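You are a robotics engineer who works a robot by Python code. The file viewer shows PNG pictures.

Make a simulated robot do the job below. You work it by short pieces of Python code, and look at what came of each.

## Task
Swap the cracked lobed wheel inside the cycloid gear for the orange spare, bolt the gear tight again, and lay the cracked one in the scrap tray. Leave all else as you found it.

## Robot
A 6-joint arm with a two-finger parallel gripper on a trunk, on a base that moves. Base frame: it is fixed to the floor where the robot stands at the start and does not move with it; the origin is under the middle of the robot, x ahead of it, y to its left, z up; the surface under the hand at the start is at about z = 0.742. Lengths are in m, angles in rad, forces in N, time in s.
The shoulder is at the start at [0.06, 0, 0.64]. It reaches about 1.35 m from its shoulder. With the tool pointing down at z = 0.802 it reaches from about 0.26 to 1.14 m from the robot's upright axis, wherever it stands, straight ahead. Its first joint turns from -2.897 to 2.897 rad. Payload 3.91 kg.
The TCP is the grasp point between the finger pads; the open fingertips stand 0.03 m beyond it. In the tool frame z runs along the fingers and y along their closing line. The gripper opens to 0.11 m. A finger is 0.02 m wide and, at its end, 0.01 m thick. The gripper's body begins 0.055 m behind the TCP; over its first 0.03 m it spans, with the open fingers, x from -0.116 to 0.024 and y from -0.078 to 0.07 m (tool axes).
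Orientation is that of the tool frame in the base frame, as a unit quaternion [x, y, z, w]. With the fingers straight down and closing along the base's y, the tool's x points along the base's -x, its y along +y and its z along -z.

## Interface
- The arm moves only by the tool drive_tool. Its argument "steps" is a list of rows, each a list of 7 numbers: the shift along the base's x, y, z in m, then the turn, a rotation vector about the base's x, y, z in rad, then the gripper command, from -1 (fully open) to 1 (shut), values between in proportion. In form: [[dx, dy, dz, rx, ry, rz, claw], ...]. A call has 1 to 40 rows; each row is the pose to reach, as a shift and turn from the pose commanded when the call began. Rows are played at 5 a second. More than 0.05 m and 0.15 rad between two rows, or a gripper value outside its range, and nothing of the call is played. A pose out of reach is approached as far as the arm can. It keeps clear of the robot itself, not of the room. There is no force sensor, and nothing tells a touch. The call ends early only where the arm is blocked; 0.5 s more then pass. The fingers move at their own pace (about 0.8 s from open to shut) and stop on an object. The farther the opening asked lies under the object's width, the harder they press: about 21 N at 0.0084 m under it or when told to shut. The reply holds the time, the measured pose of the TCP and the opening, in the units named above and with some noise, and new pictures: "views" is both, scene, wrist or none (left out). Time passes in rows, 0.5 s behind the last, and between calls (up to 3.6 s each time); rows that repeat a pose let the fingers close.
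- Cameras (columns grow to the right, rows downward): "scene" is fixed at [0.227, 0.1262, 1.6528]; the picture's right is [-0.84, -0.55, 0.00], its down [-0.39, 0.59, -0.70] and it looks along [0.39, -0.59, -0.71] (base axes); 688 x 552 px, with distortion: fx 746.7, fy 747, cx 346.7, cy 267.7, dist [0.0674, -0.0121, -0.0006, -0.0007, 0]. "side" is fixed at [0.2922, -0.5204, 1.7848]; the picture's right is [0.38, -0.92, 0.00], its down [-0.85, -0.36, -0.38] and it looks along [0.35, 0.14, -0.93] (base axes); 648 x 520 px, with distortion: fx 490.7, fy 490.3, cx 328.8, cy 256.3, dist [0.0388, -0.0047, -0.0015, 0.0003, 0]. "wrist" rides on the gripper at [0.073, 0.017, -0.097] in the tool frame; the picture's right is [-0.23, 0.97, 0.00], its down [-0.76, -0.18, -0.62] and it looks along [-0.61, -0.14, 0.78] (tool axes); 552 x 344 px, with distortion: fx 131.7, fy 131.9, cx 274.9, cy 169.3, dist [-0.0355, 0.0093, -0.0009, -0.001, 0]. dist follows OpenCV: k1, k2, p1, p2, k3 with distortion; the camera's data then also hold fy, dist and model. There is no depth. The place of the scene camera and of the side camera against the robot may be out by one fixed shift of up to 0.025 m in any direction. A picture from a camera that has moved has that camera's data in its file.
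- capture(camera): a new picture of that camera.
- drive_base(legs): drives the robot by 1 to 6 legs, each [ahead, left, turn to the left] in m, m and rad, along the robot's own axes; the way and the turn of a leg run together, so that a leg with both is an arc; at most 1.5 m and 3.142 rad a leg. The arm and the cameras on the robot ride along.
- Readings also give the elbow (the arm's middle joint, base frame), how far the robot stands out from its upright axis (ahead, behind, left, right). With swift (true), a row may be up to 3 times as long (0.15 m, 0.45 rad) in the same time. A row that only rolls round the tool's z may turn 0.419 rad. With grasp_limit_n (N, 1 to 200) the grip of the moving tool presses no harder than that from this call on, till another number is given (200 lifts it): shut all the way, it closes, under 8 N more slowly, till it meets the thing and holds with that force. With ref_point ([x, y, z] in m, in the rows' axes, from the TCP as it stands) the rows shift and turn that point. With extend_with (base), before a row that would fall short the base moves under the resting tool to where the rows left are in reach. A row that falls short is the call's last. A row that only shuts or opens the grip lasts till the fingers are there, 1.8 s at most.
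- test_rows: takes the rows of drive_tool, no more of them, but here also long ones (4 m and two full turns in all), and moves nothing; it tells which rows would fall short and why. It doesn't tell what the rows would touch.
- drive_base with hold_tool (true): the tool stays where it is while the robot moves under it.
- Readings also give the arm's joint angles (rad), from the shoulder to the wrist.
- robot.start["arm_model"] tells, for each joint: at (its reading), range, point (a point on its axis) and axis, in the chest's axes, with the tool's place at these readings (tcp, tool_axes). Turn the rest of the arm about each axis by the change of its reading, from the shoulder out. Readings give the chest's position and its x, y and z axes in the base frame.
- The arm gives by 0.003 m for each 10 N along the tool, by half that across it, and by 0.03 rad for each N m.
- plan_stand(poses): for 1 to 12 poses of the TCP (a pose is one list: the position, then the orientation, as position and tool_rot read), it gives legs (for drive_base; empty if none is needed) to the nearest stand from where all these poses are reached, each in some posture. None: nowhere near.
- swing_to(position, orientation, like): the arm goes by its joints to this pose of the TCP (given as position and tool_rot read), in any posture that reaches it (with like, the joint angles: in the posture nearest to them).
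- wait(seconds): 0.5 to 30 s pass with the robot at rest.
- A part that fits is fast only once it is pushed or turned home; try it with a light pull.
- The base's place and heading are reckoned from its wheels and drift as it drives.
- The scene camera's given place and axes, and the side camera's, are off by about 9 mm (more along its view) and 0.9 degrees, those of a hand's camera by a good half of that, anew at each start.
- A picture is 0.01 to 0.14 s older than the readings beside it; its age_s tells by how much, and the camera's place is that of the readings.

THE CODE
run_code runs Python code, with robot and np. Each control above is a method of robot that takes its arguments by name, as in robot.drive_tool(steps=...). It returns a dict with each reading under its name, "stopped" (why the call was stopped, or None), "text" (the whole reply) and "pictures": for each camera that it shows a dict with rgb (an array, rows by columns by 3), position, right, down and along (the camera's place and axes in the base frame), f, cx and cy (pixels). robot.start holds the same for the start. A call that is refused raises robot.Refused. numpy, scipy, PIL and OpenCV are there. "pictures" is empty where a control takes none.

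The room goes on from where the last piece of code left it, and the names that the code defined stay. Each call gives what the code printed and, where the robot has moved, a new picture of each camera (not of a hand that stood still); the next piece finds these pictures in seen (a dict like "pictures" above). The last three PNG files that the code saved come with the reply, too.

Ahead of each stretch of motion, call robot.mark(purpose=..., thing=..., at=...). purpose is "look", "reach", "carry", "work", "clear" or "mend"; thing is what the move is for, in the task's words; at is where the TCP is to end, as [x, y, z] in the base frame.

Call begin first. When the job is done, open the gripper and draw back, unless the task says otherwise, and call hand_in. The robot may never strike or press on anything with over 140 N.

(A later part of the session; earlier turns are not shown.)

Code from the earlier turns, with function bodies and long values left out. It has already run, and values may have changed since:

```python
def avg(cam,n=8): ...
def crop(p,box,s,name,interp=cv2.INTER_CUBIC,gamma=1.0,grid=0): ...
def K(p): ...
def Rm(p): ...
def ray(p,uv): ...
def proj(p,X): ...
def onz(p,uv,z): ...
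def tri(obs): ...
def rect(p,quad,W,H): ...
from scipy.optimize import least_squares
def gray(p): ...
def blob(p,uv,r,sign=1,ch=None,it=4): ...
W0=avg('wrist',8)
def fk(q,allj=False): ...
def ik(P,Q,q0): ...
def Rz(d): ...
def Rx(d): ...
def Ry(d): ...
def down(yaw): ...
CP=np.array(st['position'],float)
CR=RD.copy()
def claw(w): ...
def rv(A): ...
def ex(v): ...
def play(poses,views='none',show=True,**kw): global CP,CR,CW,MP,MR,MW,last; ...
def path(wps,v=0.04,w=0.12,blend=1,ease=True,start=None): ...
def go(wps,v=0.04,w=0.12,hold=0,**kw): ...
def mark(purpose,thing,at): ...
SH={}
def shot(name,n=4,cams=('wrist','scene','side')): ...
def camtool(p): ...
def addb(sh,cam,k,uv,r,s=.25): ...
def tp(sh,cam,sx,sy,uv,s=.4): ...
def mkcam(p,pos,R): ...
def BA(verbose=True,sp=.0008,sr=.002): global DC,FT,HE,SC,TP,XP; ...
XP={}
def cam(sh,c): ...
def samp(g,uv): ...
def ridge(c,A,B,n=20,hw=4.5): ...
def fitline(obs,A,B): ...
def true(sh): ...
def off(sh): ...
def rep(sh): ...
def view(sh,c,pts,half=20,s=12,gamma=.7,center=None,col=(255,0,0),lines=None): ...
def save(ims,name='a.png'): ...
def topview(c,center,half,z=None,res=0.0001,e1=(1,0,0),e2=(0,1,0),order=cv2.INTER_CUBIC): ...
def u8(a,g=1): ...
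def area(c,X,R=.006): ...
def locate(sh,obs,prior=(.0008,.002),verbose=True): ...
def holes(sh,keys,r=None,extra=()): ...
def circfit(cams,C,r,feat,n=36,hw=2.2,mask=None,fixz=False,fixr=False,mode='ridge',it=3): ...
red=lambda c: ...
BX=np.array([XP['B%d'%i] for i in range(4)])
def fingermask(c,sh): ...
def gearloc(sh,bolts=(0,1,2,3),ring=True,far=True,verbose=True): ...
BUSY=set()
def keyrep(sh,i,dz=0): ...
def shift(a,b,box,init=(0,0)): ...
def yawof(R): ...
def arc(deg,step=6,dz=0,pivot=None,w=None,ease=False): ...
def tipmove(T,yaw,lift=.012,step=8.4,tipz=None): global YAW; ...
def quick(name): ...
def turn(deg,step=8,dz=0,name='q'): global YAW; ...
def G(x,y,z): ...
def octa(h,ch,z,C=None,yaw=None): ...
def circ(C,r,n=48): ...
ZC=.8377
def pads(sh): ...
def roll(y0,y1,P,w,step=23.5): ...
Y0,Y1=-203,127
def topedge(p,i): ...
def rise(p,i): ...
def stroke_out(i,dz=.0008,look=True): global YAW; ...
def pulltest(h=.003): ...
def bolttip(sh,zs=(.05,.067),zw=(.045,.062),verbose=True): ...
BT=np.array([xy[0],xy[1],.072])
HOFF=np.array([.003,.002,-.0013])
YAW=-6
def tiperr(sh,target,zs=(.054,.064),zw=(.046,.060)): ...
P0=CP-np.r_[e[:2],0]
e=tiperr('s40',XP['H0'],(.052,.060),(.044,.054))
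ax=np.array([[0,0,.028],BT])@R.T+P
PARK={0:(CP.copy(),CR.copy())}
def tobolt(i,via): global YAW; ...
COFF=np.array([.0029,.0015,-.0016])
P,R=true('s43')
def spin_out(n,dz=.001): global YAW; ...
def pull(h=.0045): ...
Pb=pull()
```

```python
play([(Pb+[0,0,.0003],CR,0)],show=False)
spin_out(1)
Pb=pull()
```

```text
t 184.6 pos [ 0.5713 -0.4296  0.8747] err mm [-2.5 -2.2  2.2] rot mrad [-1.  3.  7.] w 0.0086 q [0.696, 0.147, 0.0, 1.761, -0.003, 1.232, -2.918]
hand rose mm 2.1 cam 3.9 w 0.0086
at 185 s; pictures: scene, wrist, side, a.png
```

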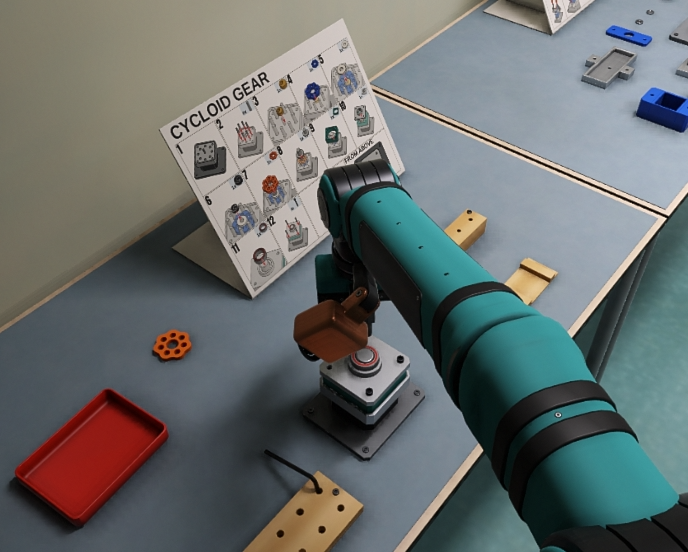

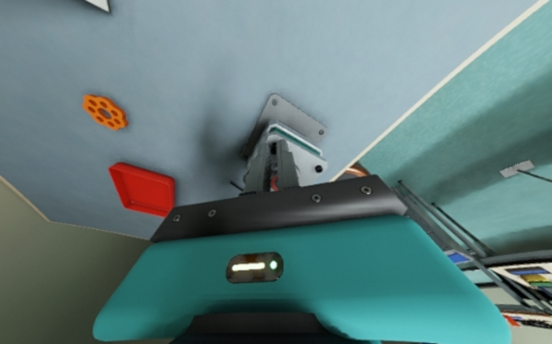

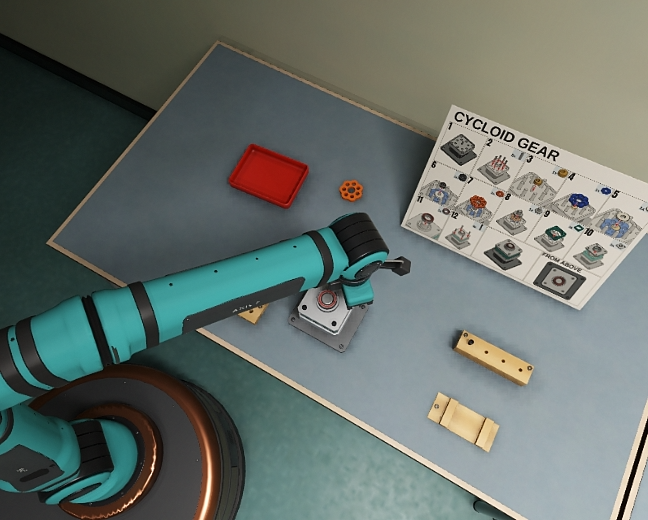

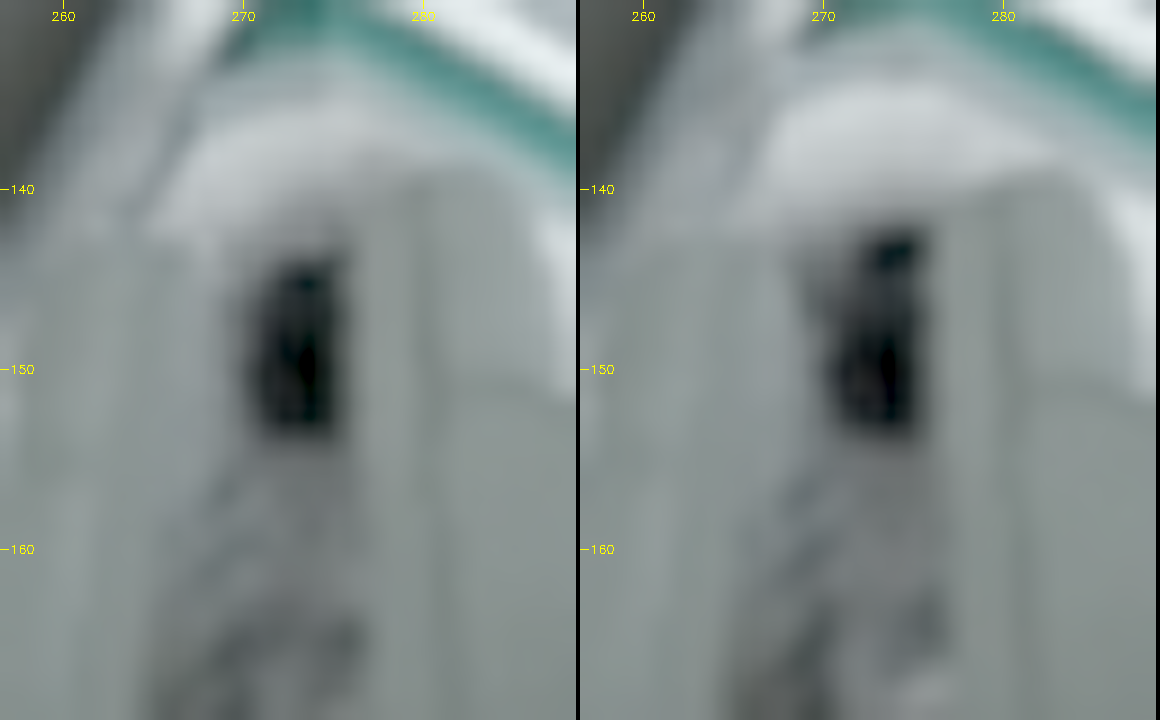

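```python
def visible(sh,c,X,m=.003,held=None):
    P,R=true(sh); o=R.T@(c['position']-P); x=(X-P)@R; t=np.linspace(0,1,160)[None,:,None]; q=o+(x[:,None]-o)*t; w=SH[sh]['MW']/2; ay=abs(q[...,1])
    hit=(abs(q[...,0])<.01+m)&(ay>w-m)&(ay<w+np.where(q[...,2]<.012,.016,.011)+m)&(q[...,2]<.03+m)
    hit|=(q[...,0]<.024+m*.3)&(ay<.08)&(q[...,2]<-.055)
    if held is not None: hit|=(np.hypot(q[...,0],q[...,1])<held[0]+m)&(q[...,2]>held[1]-m)&(q[...,2]<held[2]+m)
    u=proj(c,X); return ~hit.any(1)&(u[:,0]>5)&(u[:,0]<546)&(u[:,1]>5)&(u[:,1]<338)&((X-c['position'])@c['along']>0)
def edgemeas(c,X,N,g,hw=2.5,sign=0):
    uv=proj(c,X); T=np.cross(N,[0,0,1.]); tt=proj(c,X+T*.001)-uv; nn=np.c_[tt[:,1],-tt[:,0]]; nn/=np.linalg.norm(nn,axis=1,keepdims=True)
    nn*=np.sign(((proj(c,X+N*.001)-uv)*nn).sum(1))[:,None]; s=np.linspace(-hw,hw,25)
    pr=samp(g,uv[:,None]+s[None,:,None]*nn[:,None]); gr=np.gradient(pr,s,axis=1); gr=abs(gr) if sign==0 else gr*sign
    mx=gr.max(1,keepdims=True); w=np.clip(gr-mx*.6,0,None); o=(w*s).sum(1)/(w.sum(1)+1e-9)
    return uv+o[:,None]*nn,nn,mx[:,0]
def polypts(V,step=.005,trim=.003):
    X=[];N=[];I=[];c=V[:-1].mean(0)
    for i,(a,b) in enumerate(zip(V,V[1:])):
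        L=np.linalg.norm(b-a); n=int((L-2*trim)/step)+1; t=(b-a)/L; nr=np.cross(t,[0,0,1.]); nr*=np.sign(nr@(a-c))
        for s in np.linspace(trim,L-trim,n) if n>1 else [L/2]: X.append(a+t*s);N.append(nr);I.append(i)
    return np.array(X),np.array(N),np.array(I)
def locate2(sh,pts,edges,prior=(.0008,.002),verbose=True):
    P0,R0=camtool(SH[sh]['wrist'])
    def f(x):
        P=P0+x[:3];R=ex(x[3:])@R0; c=mkcam(W0,P+R@HE[0],R@HE[1]); r=[x[:3]/prior[0],x[3:]/prior[1]]
        for X,uv,sg in pts: r.append((proj(c,X)[0]-uv)/sg)
        for X,uv,nn,sg in edges:
            if len(X): r.append(((proj(c,X)-uv)*nn).sum(1)/sg)
        return np.concatenate(r)
    s=least_squares(f,np.zeros(6),loss='cauchy',f_scale=1.5,x_scale=.001); TP[sh]=(P0+s.x[:3],ex(s.x[3:])@R0)
    if verbose: print('locate',(s.x*1e3).round(1),'n',len(pts),[len(e[0]) for e in edges],'rms',np.sqrt(np.mean(s.fun[6:]**2)).round(2))
hu=(XP['H3']-XP['H0']); hu[2]=0; hu/=np.linalg.norm(hu); hv=np.cross([0,0,1.],hu); HC=(XP['H0']+XP['H3'])/2
HV=np.array([HC+a*hu+b*hv for a,b in ((-.075,-.02),(-.075,.02),(.075,.02),(.075,-.02),(-.075,-.02))]); HX,HN,HI=polypts(HV)
for sh in ('s10','s11','s39','s40','s41'):
    c=cam(sh,'wrist'); ok=visible(sh,c,HX,held=(.004,.025,.075)); uv,nn,q=edgemeas(c,HX,HN,c['rgb'][...,0].astype(np.float32),3,-1); o=((onz(c,uv,HC[2])-HX)*HN).sum(1)*1e3
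    print(sh,[(np.median(o[ok&(HI==i)]).round(2),o[ok&(HI==i)].std().round(2),int(np.median(q[ok&(HI==i)]))) if (ok&(HI==i)).any() else None for i in range(4)])
BT=np.array([0,.0004,.072])
def carrybolt(h,yaw=-6):
    global YAW
    Q=down(yaw); tg=XP['H%d'%h]+[0,0,.004]-Q@BT; mark('carry','bolts',tg); P0=CP.copy(); y0=YAW
    go([(P0+[0,0,.012],down(y0-4),0,.007),(P0+[0,0,.045],down(y0-35),0,.011),(P0+[.004,-.04,.056],down(y0-60),0),(tg+HOFF+[0,.05,.055],down(yaw+12),0),(tg+HOFF+[0,0,.014],Q,0,.03),(tg+HOFF,Q,0,.007)],w=.145,hold=1); YAW=yaw
HOFF=np.array([.0028,.001,-.0013])
carrybolt(1)
d=shot('s44',4,('wrist','scene')); holes('s44',['H2','H3']); rep('s44'); e=tiperr('s44',XP['H1']); P,R=true('s44')
ax=np.array([[0,0,.028],BT])@R.T+P
save([view('s44','wrist',[XP['H1']]+list(ax),(50,28),10,gamma=.6,lines=[ax,HV]),view('s44','scene',[XP['H1']]+list(ax),(28,28),10,gamma=.6,lines=[ax])])
```

```text
s10 [(np.float64(-0.14), np.float64(0.21), 34), (np.float64(0.4), np.float64(0.26), 80), (np.float64(-0.16), np.float64(0.08), 28), (np.float64(-0.22), np.float64(0.23), 36)]
s11 [(np.float64(-1.73), np.float64(0.34), 23), (np.float64(0.24), np.float64(0.6), 46), (np.float64(0.96), np.float64(0.15), 27), (np.float64(-0.44), np.float64(1.78), 21)]
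s39 [(np.float64(0.31), np.float64(0.24), 80), (np.float64(0.17), np.float64(0.34), 30), (np.float64(-0.01), np.float64(0.85), 25), (np.float64(-0.11), np.float64(0.24), 32)]
s40 [(np.float64(0.47), np.float64(0.37), 73), (np.float64(0.28), np.float64(0.31), 29), (np.float64(0.23), np.float64(2.18), 23), (np.float64(-0.1), np.float64(0.26), 33)]
s41 [(np.float64(0.48), np.float64(0.12), 68), (np.float64(0.32), np.float64(0.23), 26), (np.float64(0.55), np.float64(0.99), 20), (np.float64(-0.0), np.float64(0.14), 31)]
t 189.9 pos [ 0.5846 -0.7232  0.8503] err mm [-2.8 -2.3  0.1] rot mrad [ 2. -0.  5.] w 0.0086 q [0.942, 0.534, 0.0, 1.239, 0.0, 1.363, -0.841]
locate [ 1.5  0.3  0.1  0.1 -0.5  0.4] res [[-0.0, 0.0], [0.1, 0.0]]
s44 true [ 0.5835 -0.7228  0.8521] off mm [-4.  -1.9  1.9] mrad [-0.8 -1.3  2.4]
head [-0.3375  0.0716] tip [-0.6145  0.9693] w 3.5 4.6
tip-hole [-0.43 -0.49  4.6 ]
at 190 s; pictures: scene, wrist, side, a.png
```

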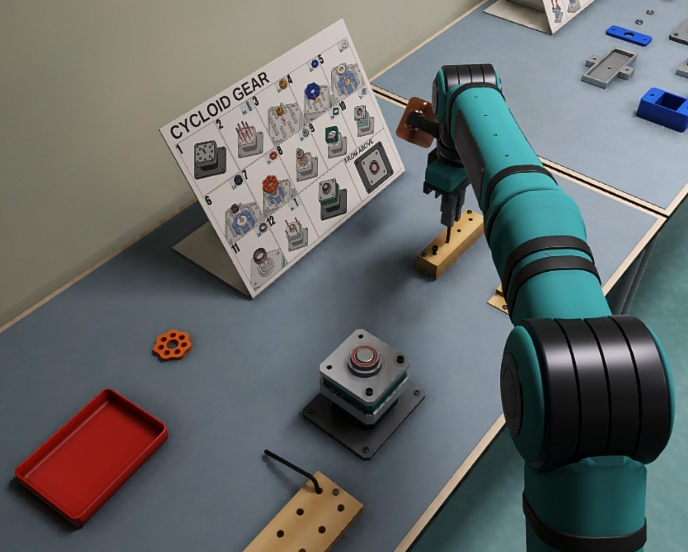

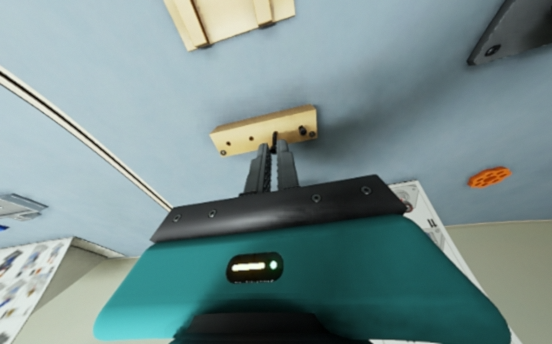

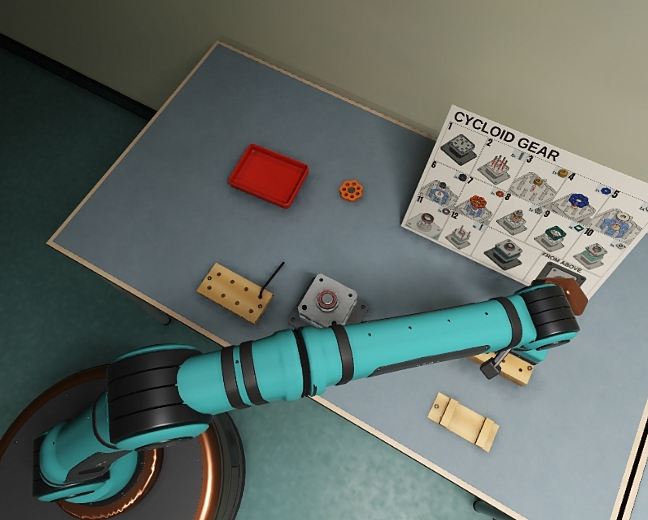

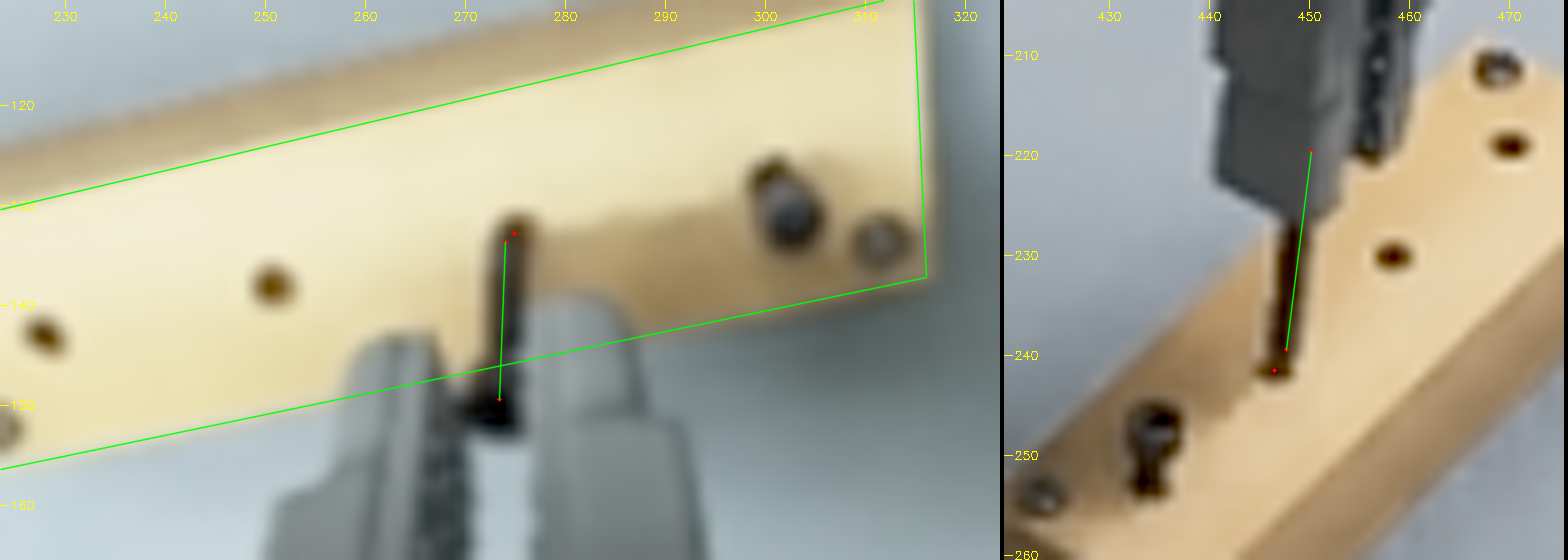

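```python
def blockloc(sh,free,verbose=True):
    TP.pop(sh,None)
    for it in range(2):
        c=cam(sh,'wrist'); pts=[]
        for k in free:
            X=XP[k]
            if visible(sh,c,X[None],.005,(.003,.025,.075))[0]: pts.append((X,blob(c,proj(c,X)[0],3.6,it=6),.2))
        ok=visible(sh,c,HX,held=(.004,.025,.075)); Xe=HX+HN*.0002; uv,nn,q=edgemeas(c,Xe,HN,c['rgb'][...,0].astype(np.float32),3,-1); ok&=q>12
        sg=np.where((HI==0)|(HI==2),.4,.8)
        locate2(sh,pts,[(Xe[ok],uv[ok],nn[ok],sg[ok])],verbose=verbose and it==1)
def putbolt(h,e,free,gain=.65):
    P0=CP-gain*np.r_[e[:2],0]; dz=-e[2]
    play([(P0+[0,0,z],CR,0) for z in (dz*.3,dz*.5,dz*.8,dz-.001,dz-.004)])
    d=shot('q',2,('wrist','scene')); blockloc('q',free,False); rep('q'); P,R=true('q'); zt=(P+R@BT-XP['H%d'%h])[2]; print('tip depth',round(zt*1e3,1))
    ax=np.array([[0,0,.028],BT])@R.T+P
    save([view('q','wrist',[XP['H%d'%h]]+list(ax),(40,28),10,gamma=.6,lines=[ax,HV]),view('q','scene',[XP['H%d'%h]]+list(ax),(28,28),10,gamma=.6,lines=[ax])],'b.png')
    if zt>-.0025: return False
    go([(CP+[0,0,-.0275-zt],CR,0,.007)]); PARK[h]=(CP.copy(),CR.copy()); BUSY.add('H%d'%h)
    mark('clear','bolts',CP+[0,0,.03]); play([(CP,CR,.015)],show=False); return True
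def setrange(i):
    global Y0,Y1
    q1=ik(np.r_[BX[i][:2],.87],down(0),[.7,.1,0,1.8,0,1.2,-.7])[0]; Y0=-np.degrees(q1+2.93); Y1=-np.degrees(q1-2.92); print('range',Y0,Y1)
def tobolt(i,via,dz=0):
    global YAW
    setrange(i); tg=np.r_[BX[i][:2],ZC+.0016+.0298+dz]; mark('reach','bolts',tg)
    ps=path(via+[(tg+COFF+[0,-.004,.028],down(Y0+23),.015),(tg+COFF+[0,0,.008],down(Y0),.015,.012)],w=.145); ps+=[ps[-1]]
    play(ps); YAW=Y0; return tg
blockloc('s44',['H2','H3']); e=tiperr('s44',XP['H1'])
if putbolt(1,e,['H2','H3']):
    tg=tobolt(1,[(CP+[0,0,.025],down(-10),.015,.012),([.57,-.64,.885],down(-65),.015),([.535,-.52,.905],down(-128),.015)])
    d=shot('s45',3); gearloc('s45',bolts=(2,),verbose=True); rep('s45'); P,R=true('s45'); print('tips - bolt',((P+R[:,2]*.03-BX[1])*1e3).round(1))
    save([view('s45','wrist',[BX[1]],(28,28),11,lines=pads('s45'),gamma=.6),view('s45','scene',[XP['H0']],(28,28),11,gamma=.6)])
```

```text
locate [ 1.6 -0.1 -0.7 -0.4 -0.3  1.3] n 2 [57] rms 0.93
head [-0.3443  0.0684] tip [-0.6885  0.9529] w 3.5 4.6
tip-hole [-0.25 -0.87  3.81]
t 191.3 pos [ 0.586  -0.721   0.8425] err mm [-1.6 -0.7  0.1] rot mrad [ 2. -0.  5.] w 0.0086 q [0.942, 0.536, 0.0, 1.251, 0.0, 1.349, -0.841]
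q true [ 0.5847 -0.7223  0.8433] off mm [-2.9 -2.   0.9] mrad [-1.5 -0.5  4.6]
tip depth -4.2
t 192.6 pos [ 0.5864 -0.72    0.8211] err mm [-1.2  0.3  2. ] rot mrad [ 2. -0.  5.] w 0.0086 q [0.941, 0.543, 0.0, 1.283, 0.0, 1.311, -0.841]
range -211.4247604511284 123.7555497004032
t 199.3 pos [ 0.504  -0.4205  0.8778] err mm [-2.3 -0.1  2.3] rot mrad [-4. -1. -0.] w 0.0151 q [0.759, 0.054, 0.0, 1.868, -0.002, 1.215, 2.93]
['P1', 'P2', 'P3', 'P4', 'P5', 'RING']
locate [-0.3 -0.6  0.2  2.   0.5  0.3] res [[-0.0, 0.3], [0.0, 0.2], [-0.1, 0.1], [0.1, 0.0], [-0.2, 0.2], [0.0, -0.0]]
s45 true [ 0.5027 -0.4219  0.8768] off mm [-3.6 -1.6  1.3] mrad [-3.1  1.7 -1.8]
tips - bolt [-0.8 -0.2  6.3]
at 199 s; pictures: scene, wrist, side, b.png, a.png
```

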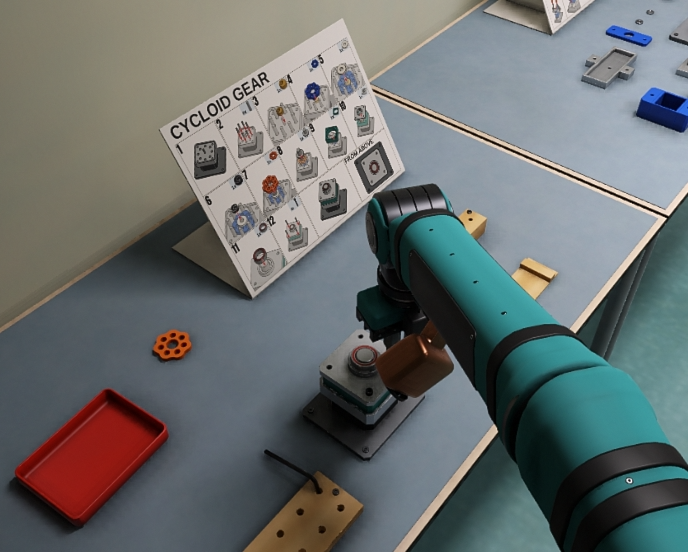

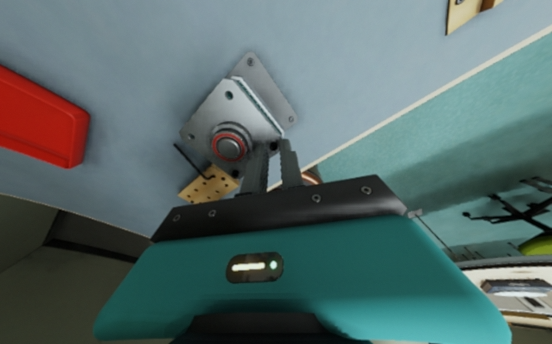

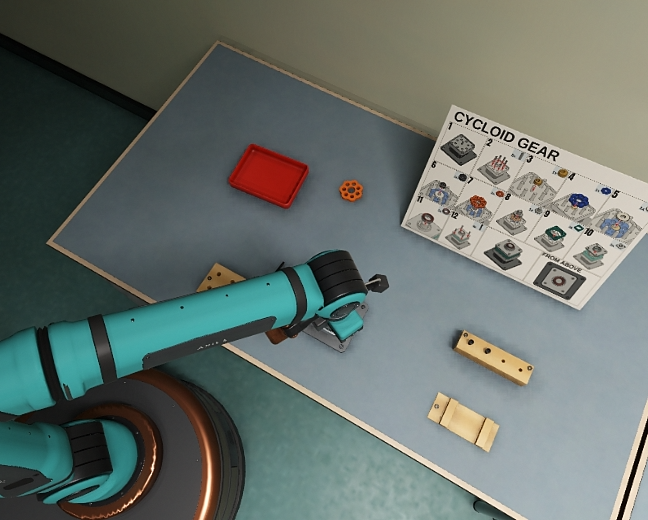

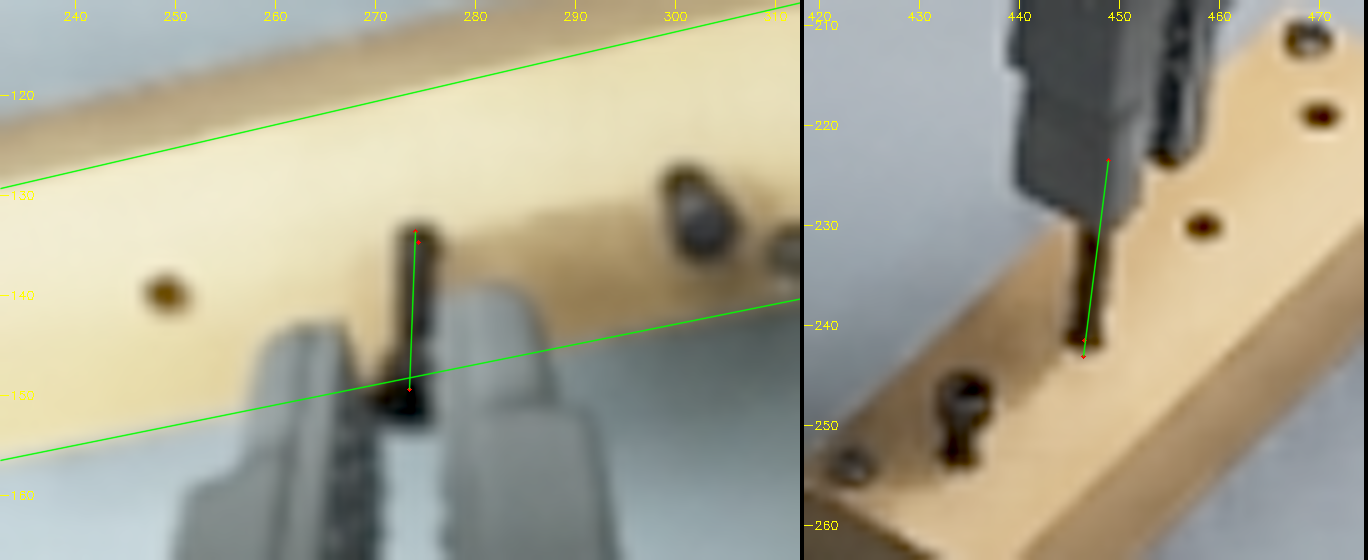

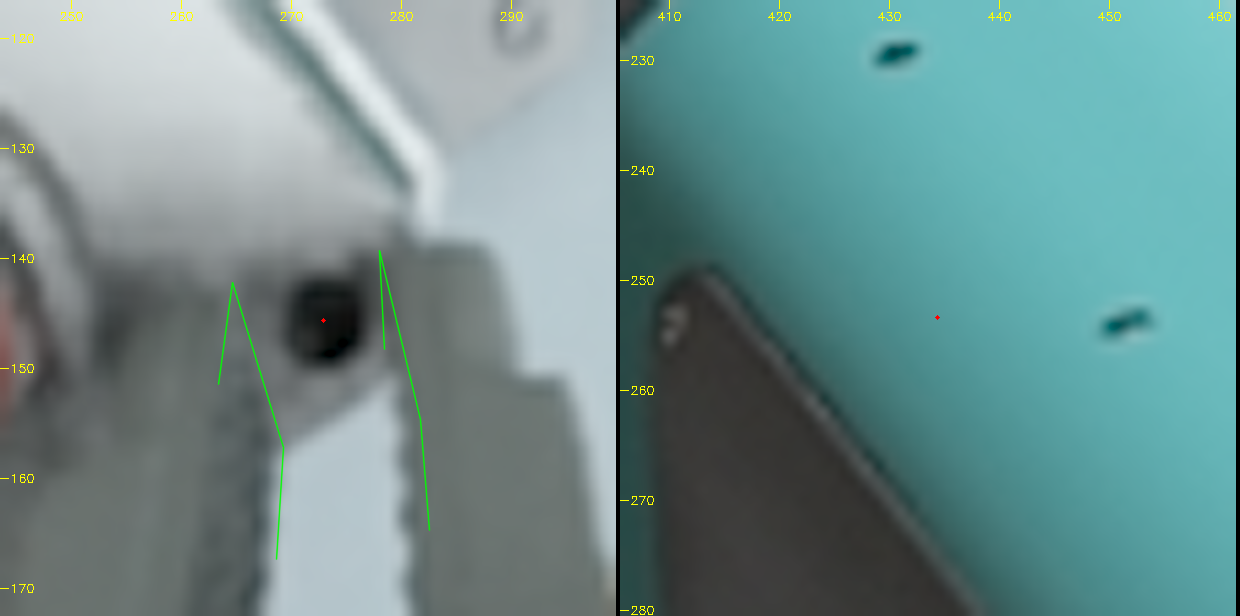

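```python
go([(CP+[.0004,.0001,-.0076],CR,.014,.004)])
mark('work','bolts',CP-COFF)
spin_out(4)
Pb=pull()
```

```text
t 200.2 pos [ 0.5047 -0.4216  0.8694] err mm [-2.  -1.3  1.5] rot mrad [-1.  2. -0.] w 0.014 q [0.759, 0.059, 0.0, 1.876, -0.002, 1.204, 2.93]
t 204.5 pos [ 0.5057 -0.4209  0.8689] err mm [-1.  -0.6  1. ] rot mrad [1. 2. 2.] w 0.009 q [0.761, 0.061, 0.0, 1.874, 0.002, 1.206, -2.922]
t 212.5 pos [ 0.505  -0.4226  0.8715] err mm [-1.7 -2.3  2.6] rot mrad [-4.  0.  1.] w 0.0088 q [0.757, 0.059, 0.0, 1.873, -0.005, 1.204, -2.916]
t 220.6 pos [ 0.504  -0.4216  0.8724] err mm [-2.7 -1.3  2.5] rot mrad [6. 3. 3.] w 0.009 q [0.761, 0.061, 0.0, 1.869, 0.005, 1.213, -2.925]
t 228.6 pos [ 0.5061 -0.4205  0.873 ] err mm [-0.6 -0.2  2.1] rot mrad [-0. -4.  2.] w 0.0085 q [0.759, 0.058, 0.0, 1.873, 0.003, 1.208, -2.923]
hand rose mm 3.9 cam 3.1 w 0.0085
at 229 s; pictures: scene, wrist, side, a.png
```

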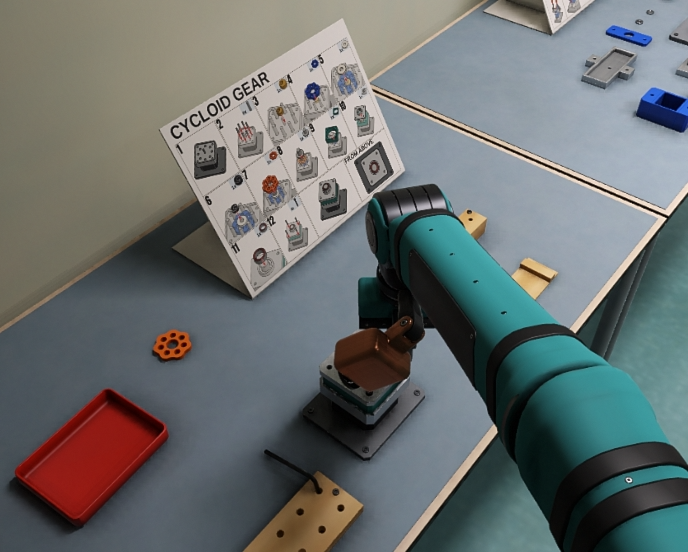

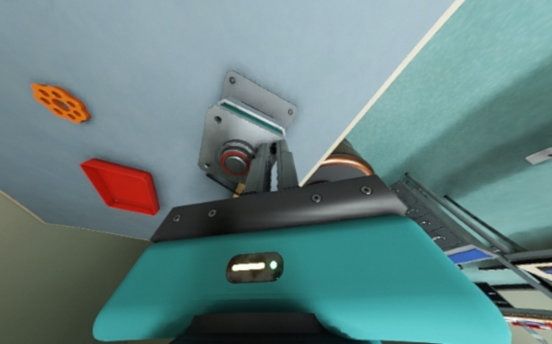

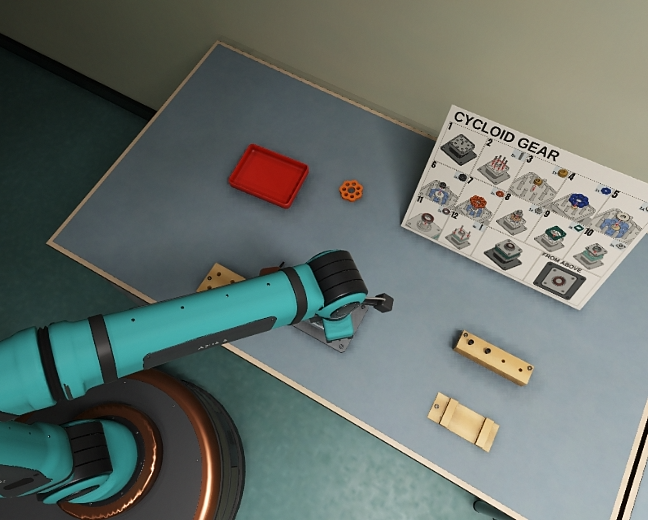

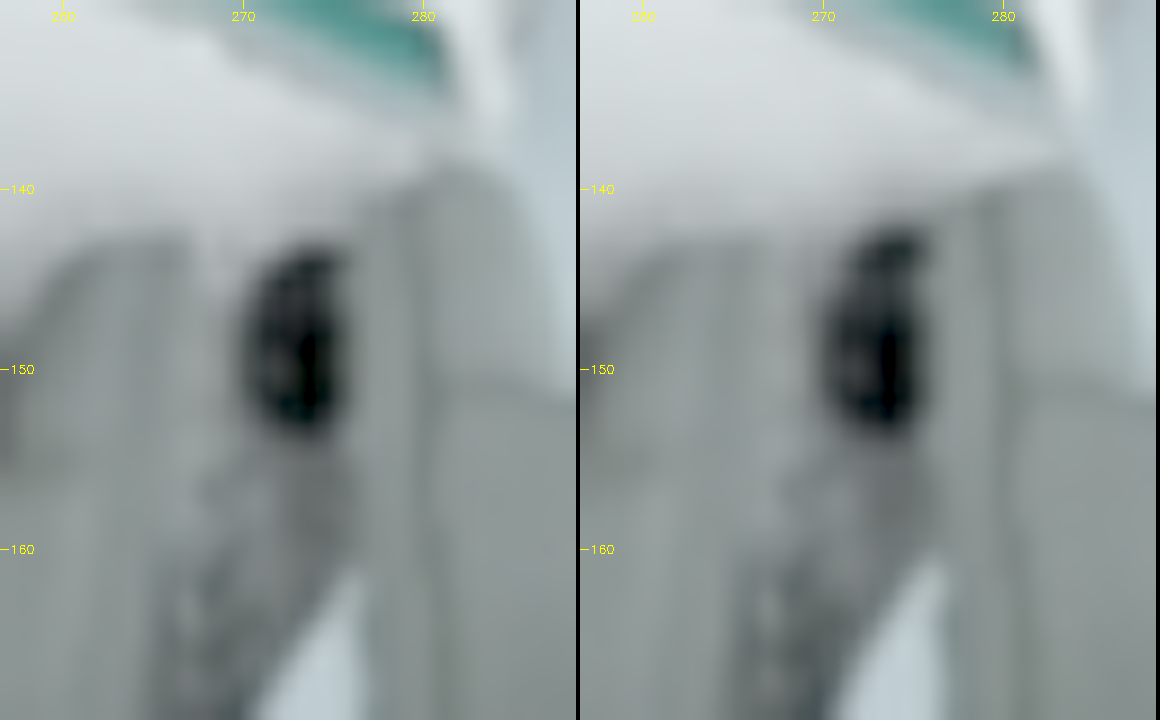

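```python
HOFF=np.array([.003,.0012,-.0011])
carrybolt(2)
d=shot('s46',4,('wrist','scene')); blockloc('s46',['H3']); rep('s46'); e=tiperr('s46',XP['H2']); P,R=true('s46')
ax=np.array([[0,0,.028],BT])@R.T+P
save([view('s46','wrist',[XP['H2']]+list(ax),(50,28),10,gamma=.6,lines=[ax,HV]),view('s46','scene',[XP['H2']]+list(ax),(28,28),10,gamma=.6,lines=[ax])])
```

```text
t 234.0 pos [ 0.5817 -0.757   0.8519] err mm [-2.1 -0.5  1.5] rot mrad [4. 2. 7.] w 0.0085 q [0.969, 0.59, 0.0, 1.148, 0.002, 1.401, -0.869]
locate [ 0.3  0.1 -0.7 -0.2 -0.1  0.8] n 1 [57] rms 0.32
s46 true [ 0.5807 -0.759   0.8512] off mm [-3.2 -2.5  0.8] mrad [2.6 1.  5.6]
head [-0.1049  0.0492] tip [-0.2055  0.8852] w 3.4 4.5
tip-hole [ 0.01 -0.67  3.68]
at 234 s; pictures: scene, wrist, side, a.png
```

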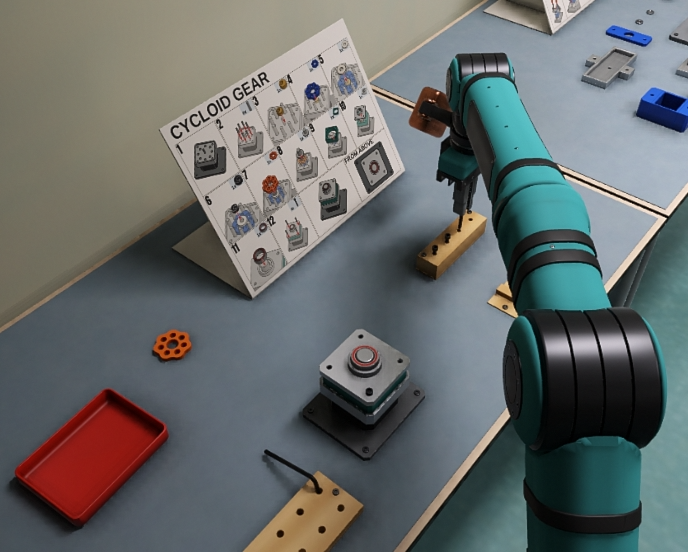

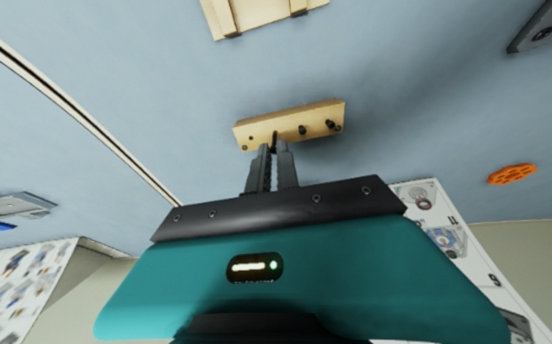

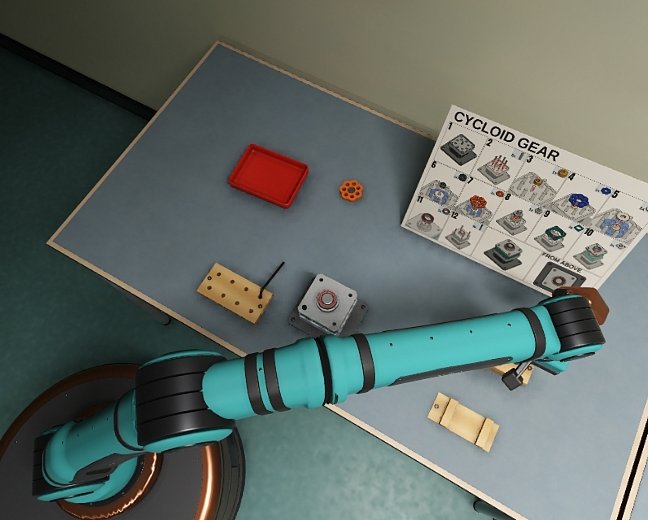

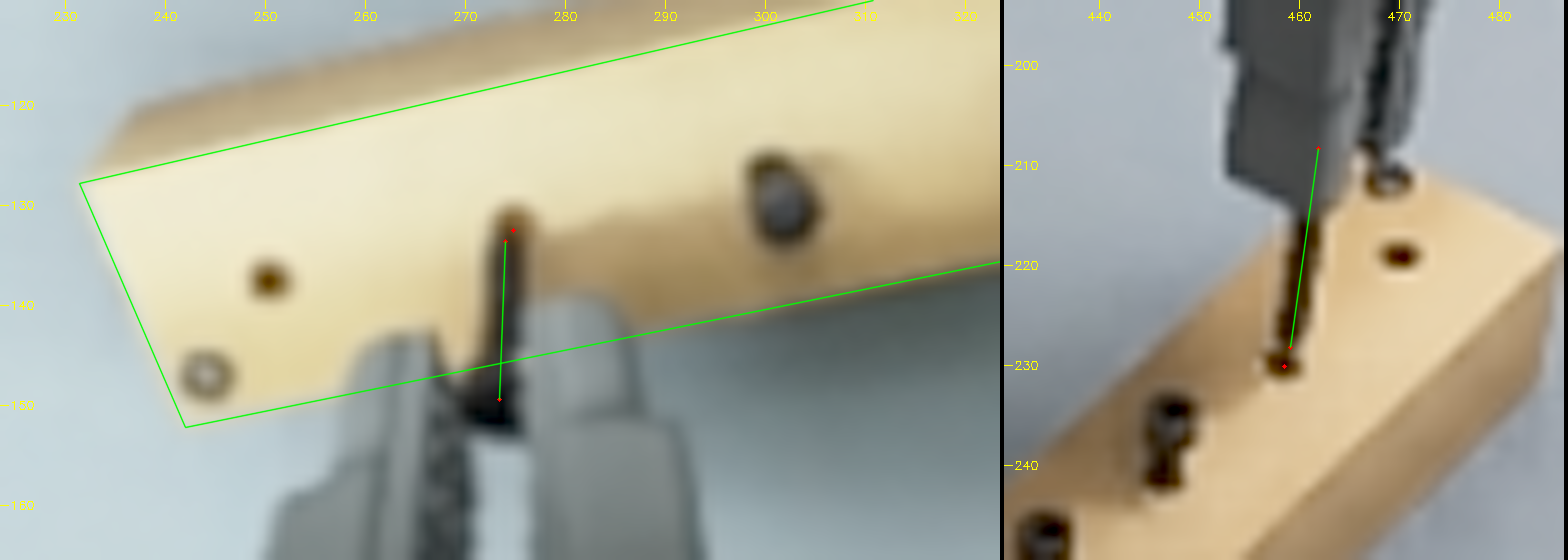

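```python
if putbolt(2,e,['H3']):
    tg=tobolt(2,[(CP+[0,0,.025],down(-10),.015,.012),([.565,-.66,.885],down(-60),.015),([.525,-.48,.91],down(-130),.015),([.514,-.385,.908],down(-170),.015)])
    d=shot('s47',3); gearloc('s47',bolts=(),verbose=True); rep('s47'); P,R=true('s47'); print('tips - bolt',((P+R[:,2]*.03-BX[2])*1e3).round(1))
    save([view('s47','wrist',[BX[2]],(28,28),11,lines=pads('s47'),gamma=.6),view('s47','side',[XP['H1']],(40,28),11,gamma=.6)])
```

```text
t 235.3 pos [ 0.5818 -0.7561  0.8447] err mm [-2. -0.  2.] rot mrad [2. 2. 7.] w 0.0085 q [0.969, 0.588, 0.0, 1.162, 0.002, 1.388, -0.869]
q true [ 0.5808 -0.7578  0.8441] off mm [-3.  -1.7  1.4] mrad [1.7 0.3 5.5]
tip depth -3.4
t 236.6 pos [ 0.5826 -0.757   0.8198] err mm [-1.2 -0.9  1.2] rot mrad [2. 2. 7.] w 0.0085 q [0.969, 0.595, 0.0, 1.196, 0.002, 1.347, -0.869]
range -206.07207114748562 129.10823900404597
t 243.3 pos [ 0.5122 -0.3555  0.8761] err mm [-1.5 -1.9  0.6] rot mrad [1. 6. 1.] w 0.0154 q [0.667, -0.003, 0.0, 1.932, -0.002, 1.213, 2.929]
['P1', 'P2', 'P3', 'P5', 'P6', 'P7', 'RING']
locate [ 0.6 -0.7 -0.2  0.1  0.4  1.1] res [[0.1, 0.3], [0.1, 0.2], [-0.2, -0.2], [0.1, -0.1], [-0.0, -0.2], [0.2, 0.3], [-0.0, -0.0]]
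s47 true [ 0.5109 -0.3564  0.8769] off mm [-2.9 -2.8  1.4] mrad [1.6 4.1 2. ]
tips - bolt [-0.1 -1.2  6.6]
at 243 s; pictures: scene, wrist, side, b.png, a.png
```

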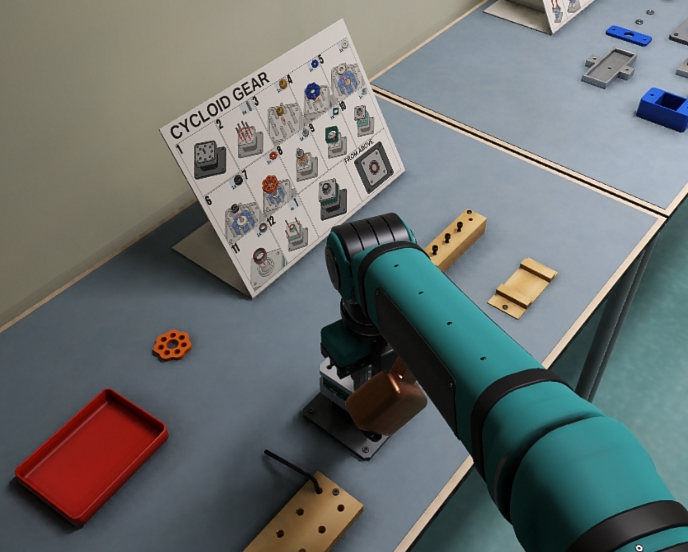

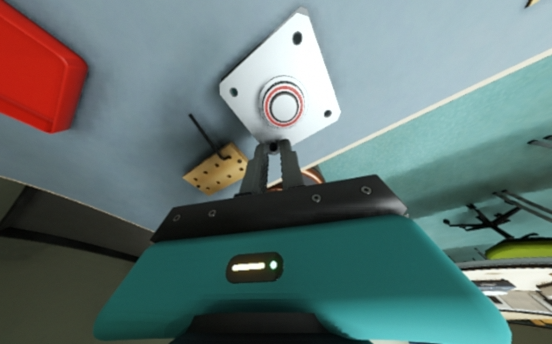

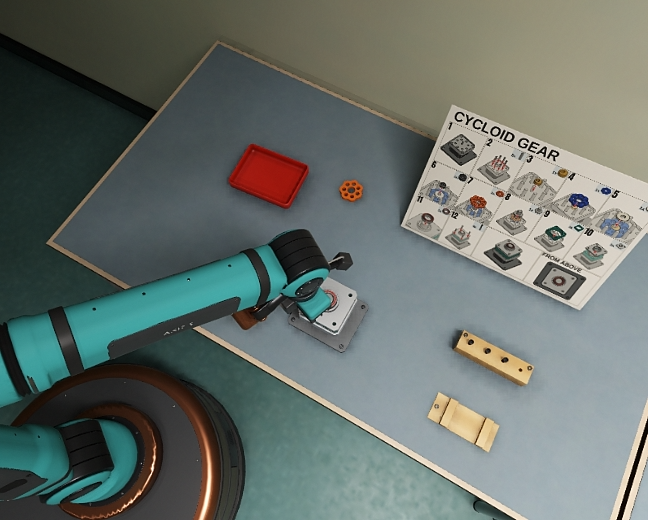

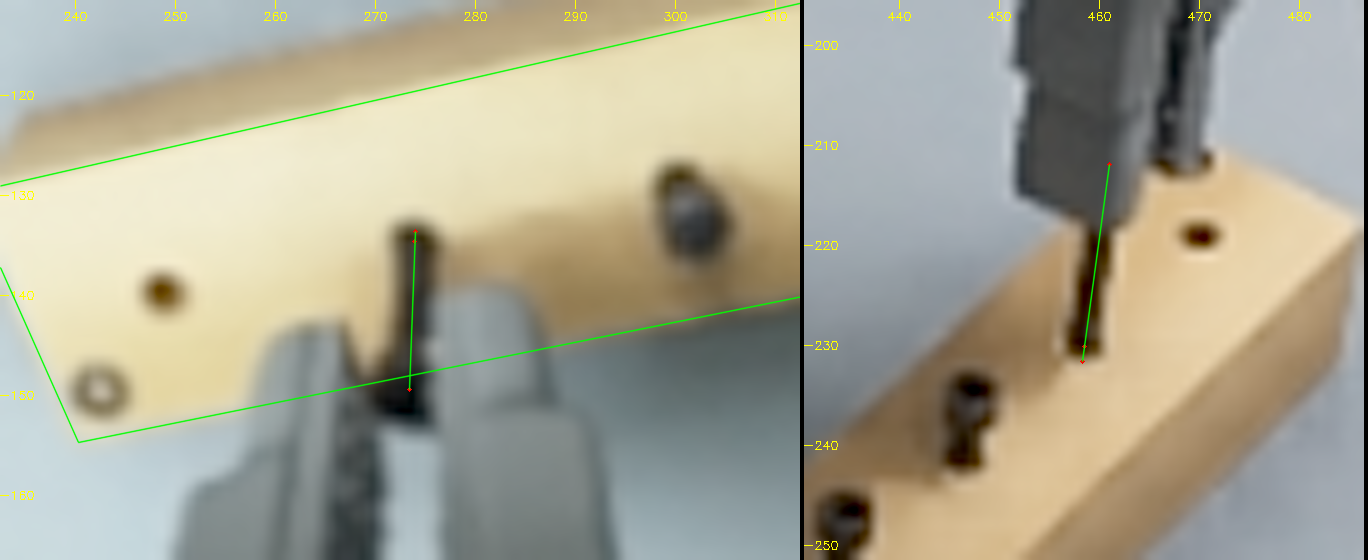

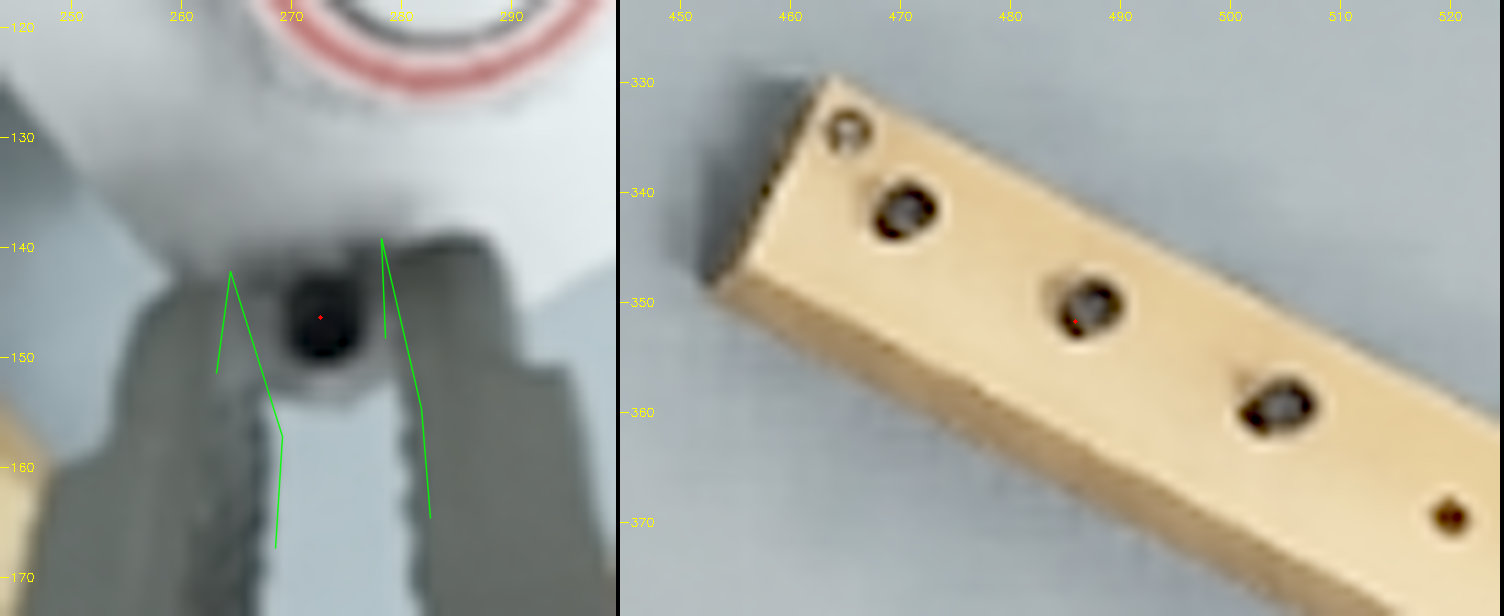

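```python
go([(CP+[0,.0005,-.0074],CR,.014,.004)])
mark('work','bolts',CP-COFF)
spin_out(4)
Pb=pull()
```

```text
t 244.3 pos [ 0.5112 -0.3538  0.8706] err mm [-2.5 -0.7  2.5] rot mrad [-5.  3.  3.] w 0.0144 q [0.663, -0.003, 0.0, 1.946, -0.005, 1.194, 2.932]
t 248.4 pos [ 0.5118 -0.3542  0.8708] err mm [-1.9 -1.1  2.7] rot mrad [ 3.  1. -1.] w 0.0087 q [0.667, -0.002, 0.0, 1.944, 0.002, 1.199, -2.92]
t 256.4 pos [ 0.5126 -0.3545  0.8713] err mm [-1.1 -1.4  2.2] rot mrad [ 4.  0. -1.] w 0.0087 q [0.667, -0.002, 0.0, 1.943, 0.003, 1.203, -2.922]
t 264.5 pos [ 0.511  -0.3541  0.8721] err mm [-2.7 -1.   2. ] rot mrad [-2.  1.  6.] w 0.0088 q [0.665, -0.005, 0.0, 1.943, -0.002, 1.199, -2.923]
t 272.5 pos [ 0.5119 -0.3533  0.8731] err mm [-1.8 -0.2  2. ] rot mrad [-2.  1.  1.] w 0.0085 q [0.665, -0.005, 0.0, 1.941, -0.002, 1.203, -2.918]
hand rose mm 1.1 cam 2.5 w 0.0085
at 274 s; pictures: scene, wrist, side, a.png
```

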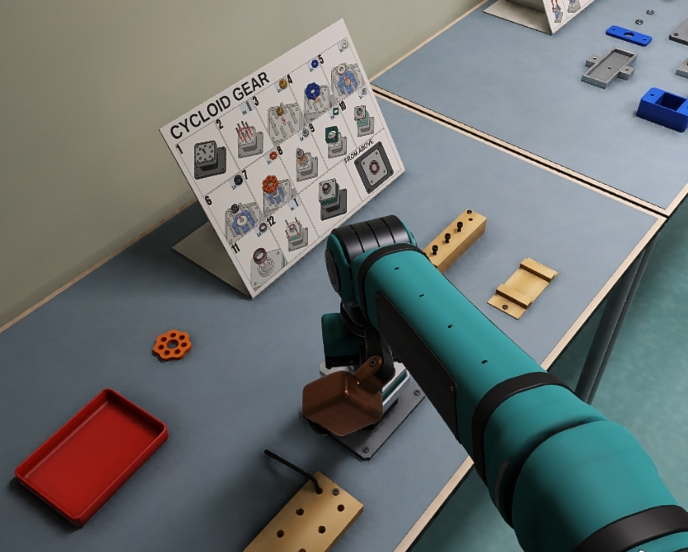

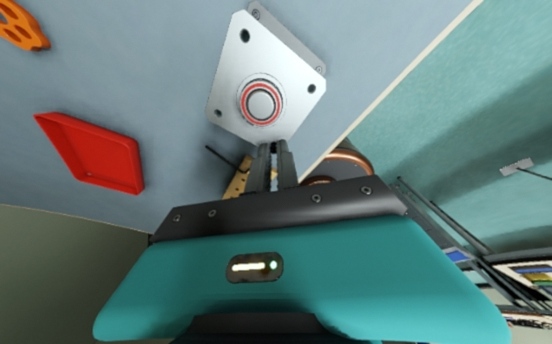

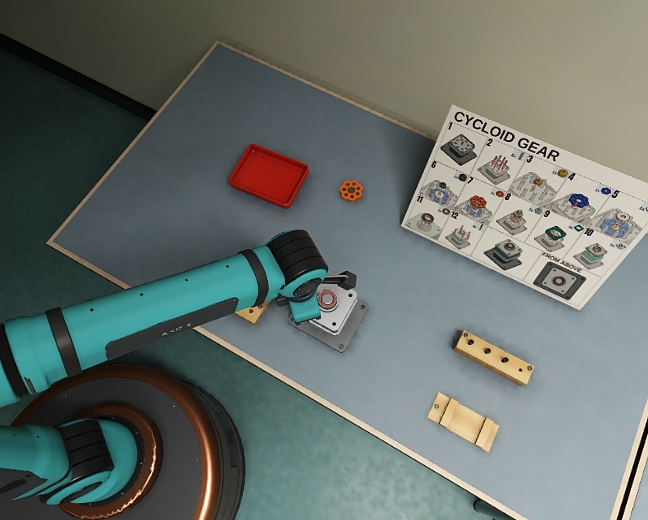

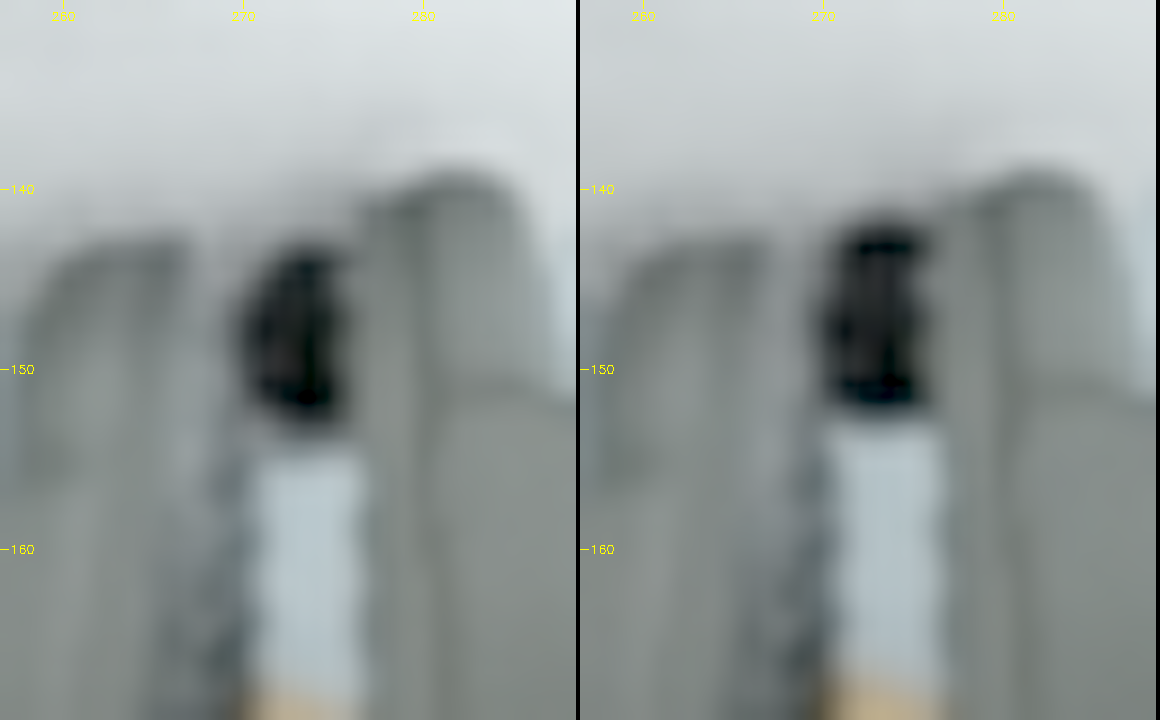

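```python
HOFF=np.array([.003,.0015,-.0011])
carrybolt(3)
d=shot('s48',4,('wrist','scene')); blockloc('s48',[]); rep('s48'); e=tiperr('s48',XP['H3']); P,R=true('s48')
ax=np.array([[0,0,.028],BT])@R.T+P
save([view('s48','wrist',[XP['H3']]+list(ax),(50,28),10,gamma=.6,lines=[ax,HV]),view('s48','scene',[XP['H3']]+list(ax),(28,28),10,gamma=.6,lines=[ax])])
```

```text
t 278.8 pos [ 0.5776 -0.793   0.8521] err mm [-2.2 -1.   1.7] rot mrad [-4.  0.  1.] w 0.0085 q [0.993, 0.644, 0.0, 1.054, 0.0, 1.436, -0.89]
locate [-0.9 -0.8 -0.8 -0.7  0.2  0.4] n 0 [57] rms 0.31
s48 true [ 0.577  -0.7949  0.8512] off mm [-2.8 -2.9  0.8] mrad [-3.2  0.5  1.5]
head [ 0.0135 -0.0197] tip [-1.0718  0.6143] w 4.0 4.5
tip-hole [ 1.23 -1.54  3.67]
at 279 s; pictures: scene, wrist, side, a.png
```

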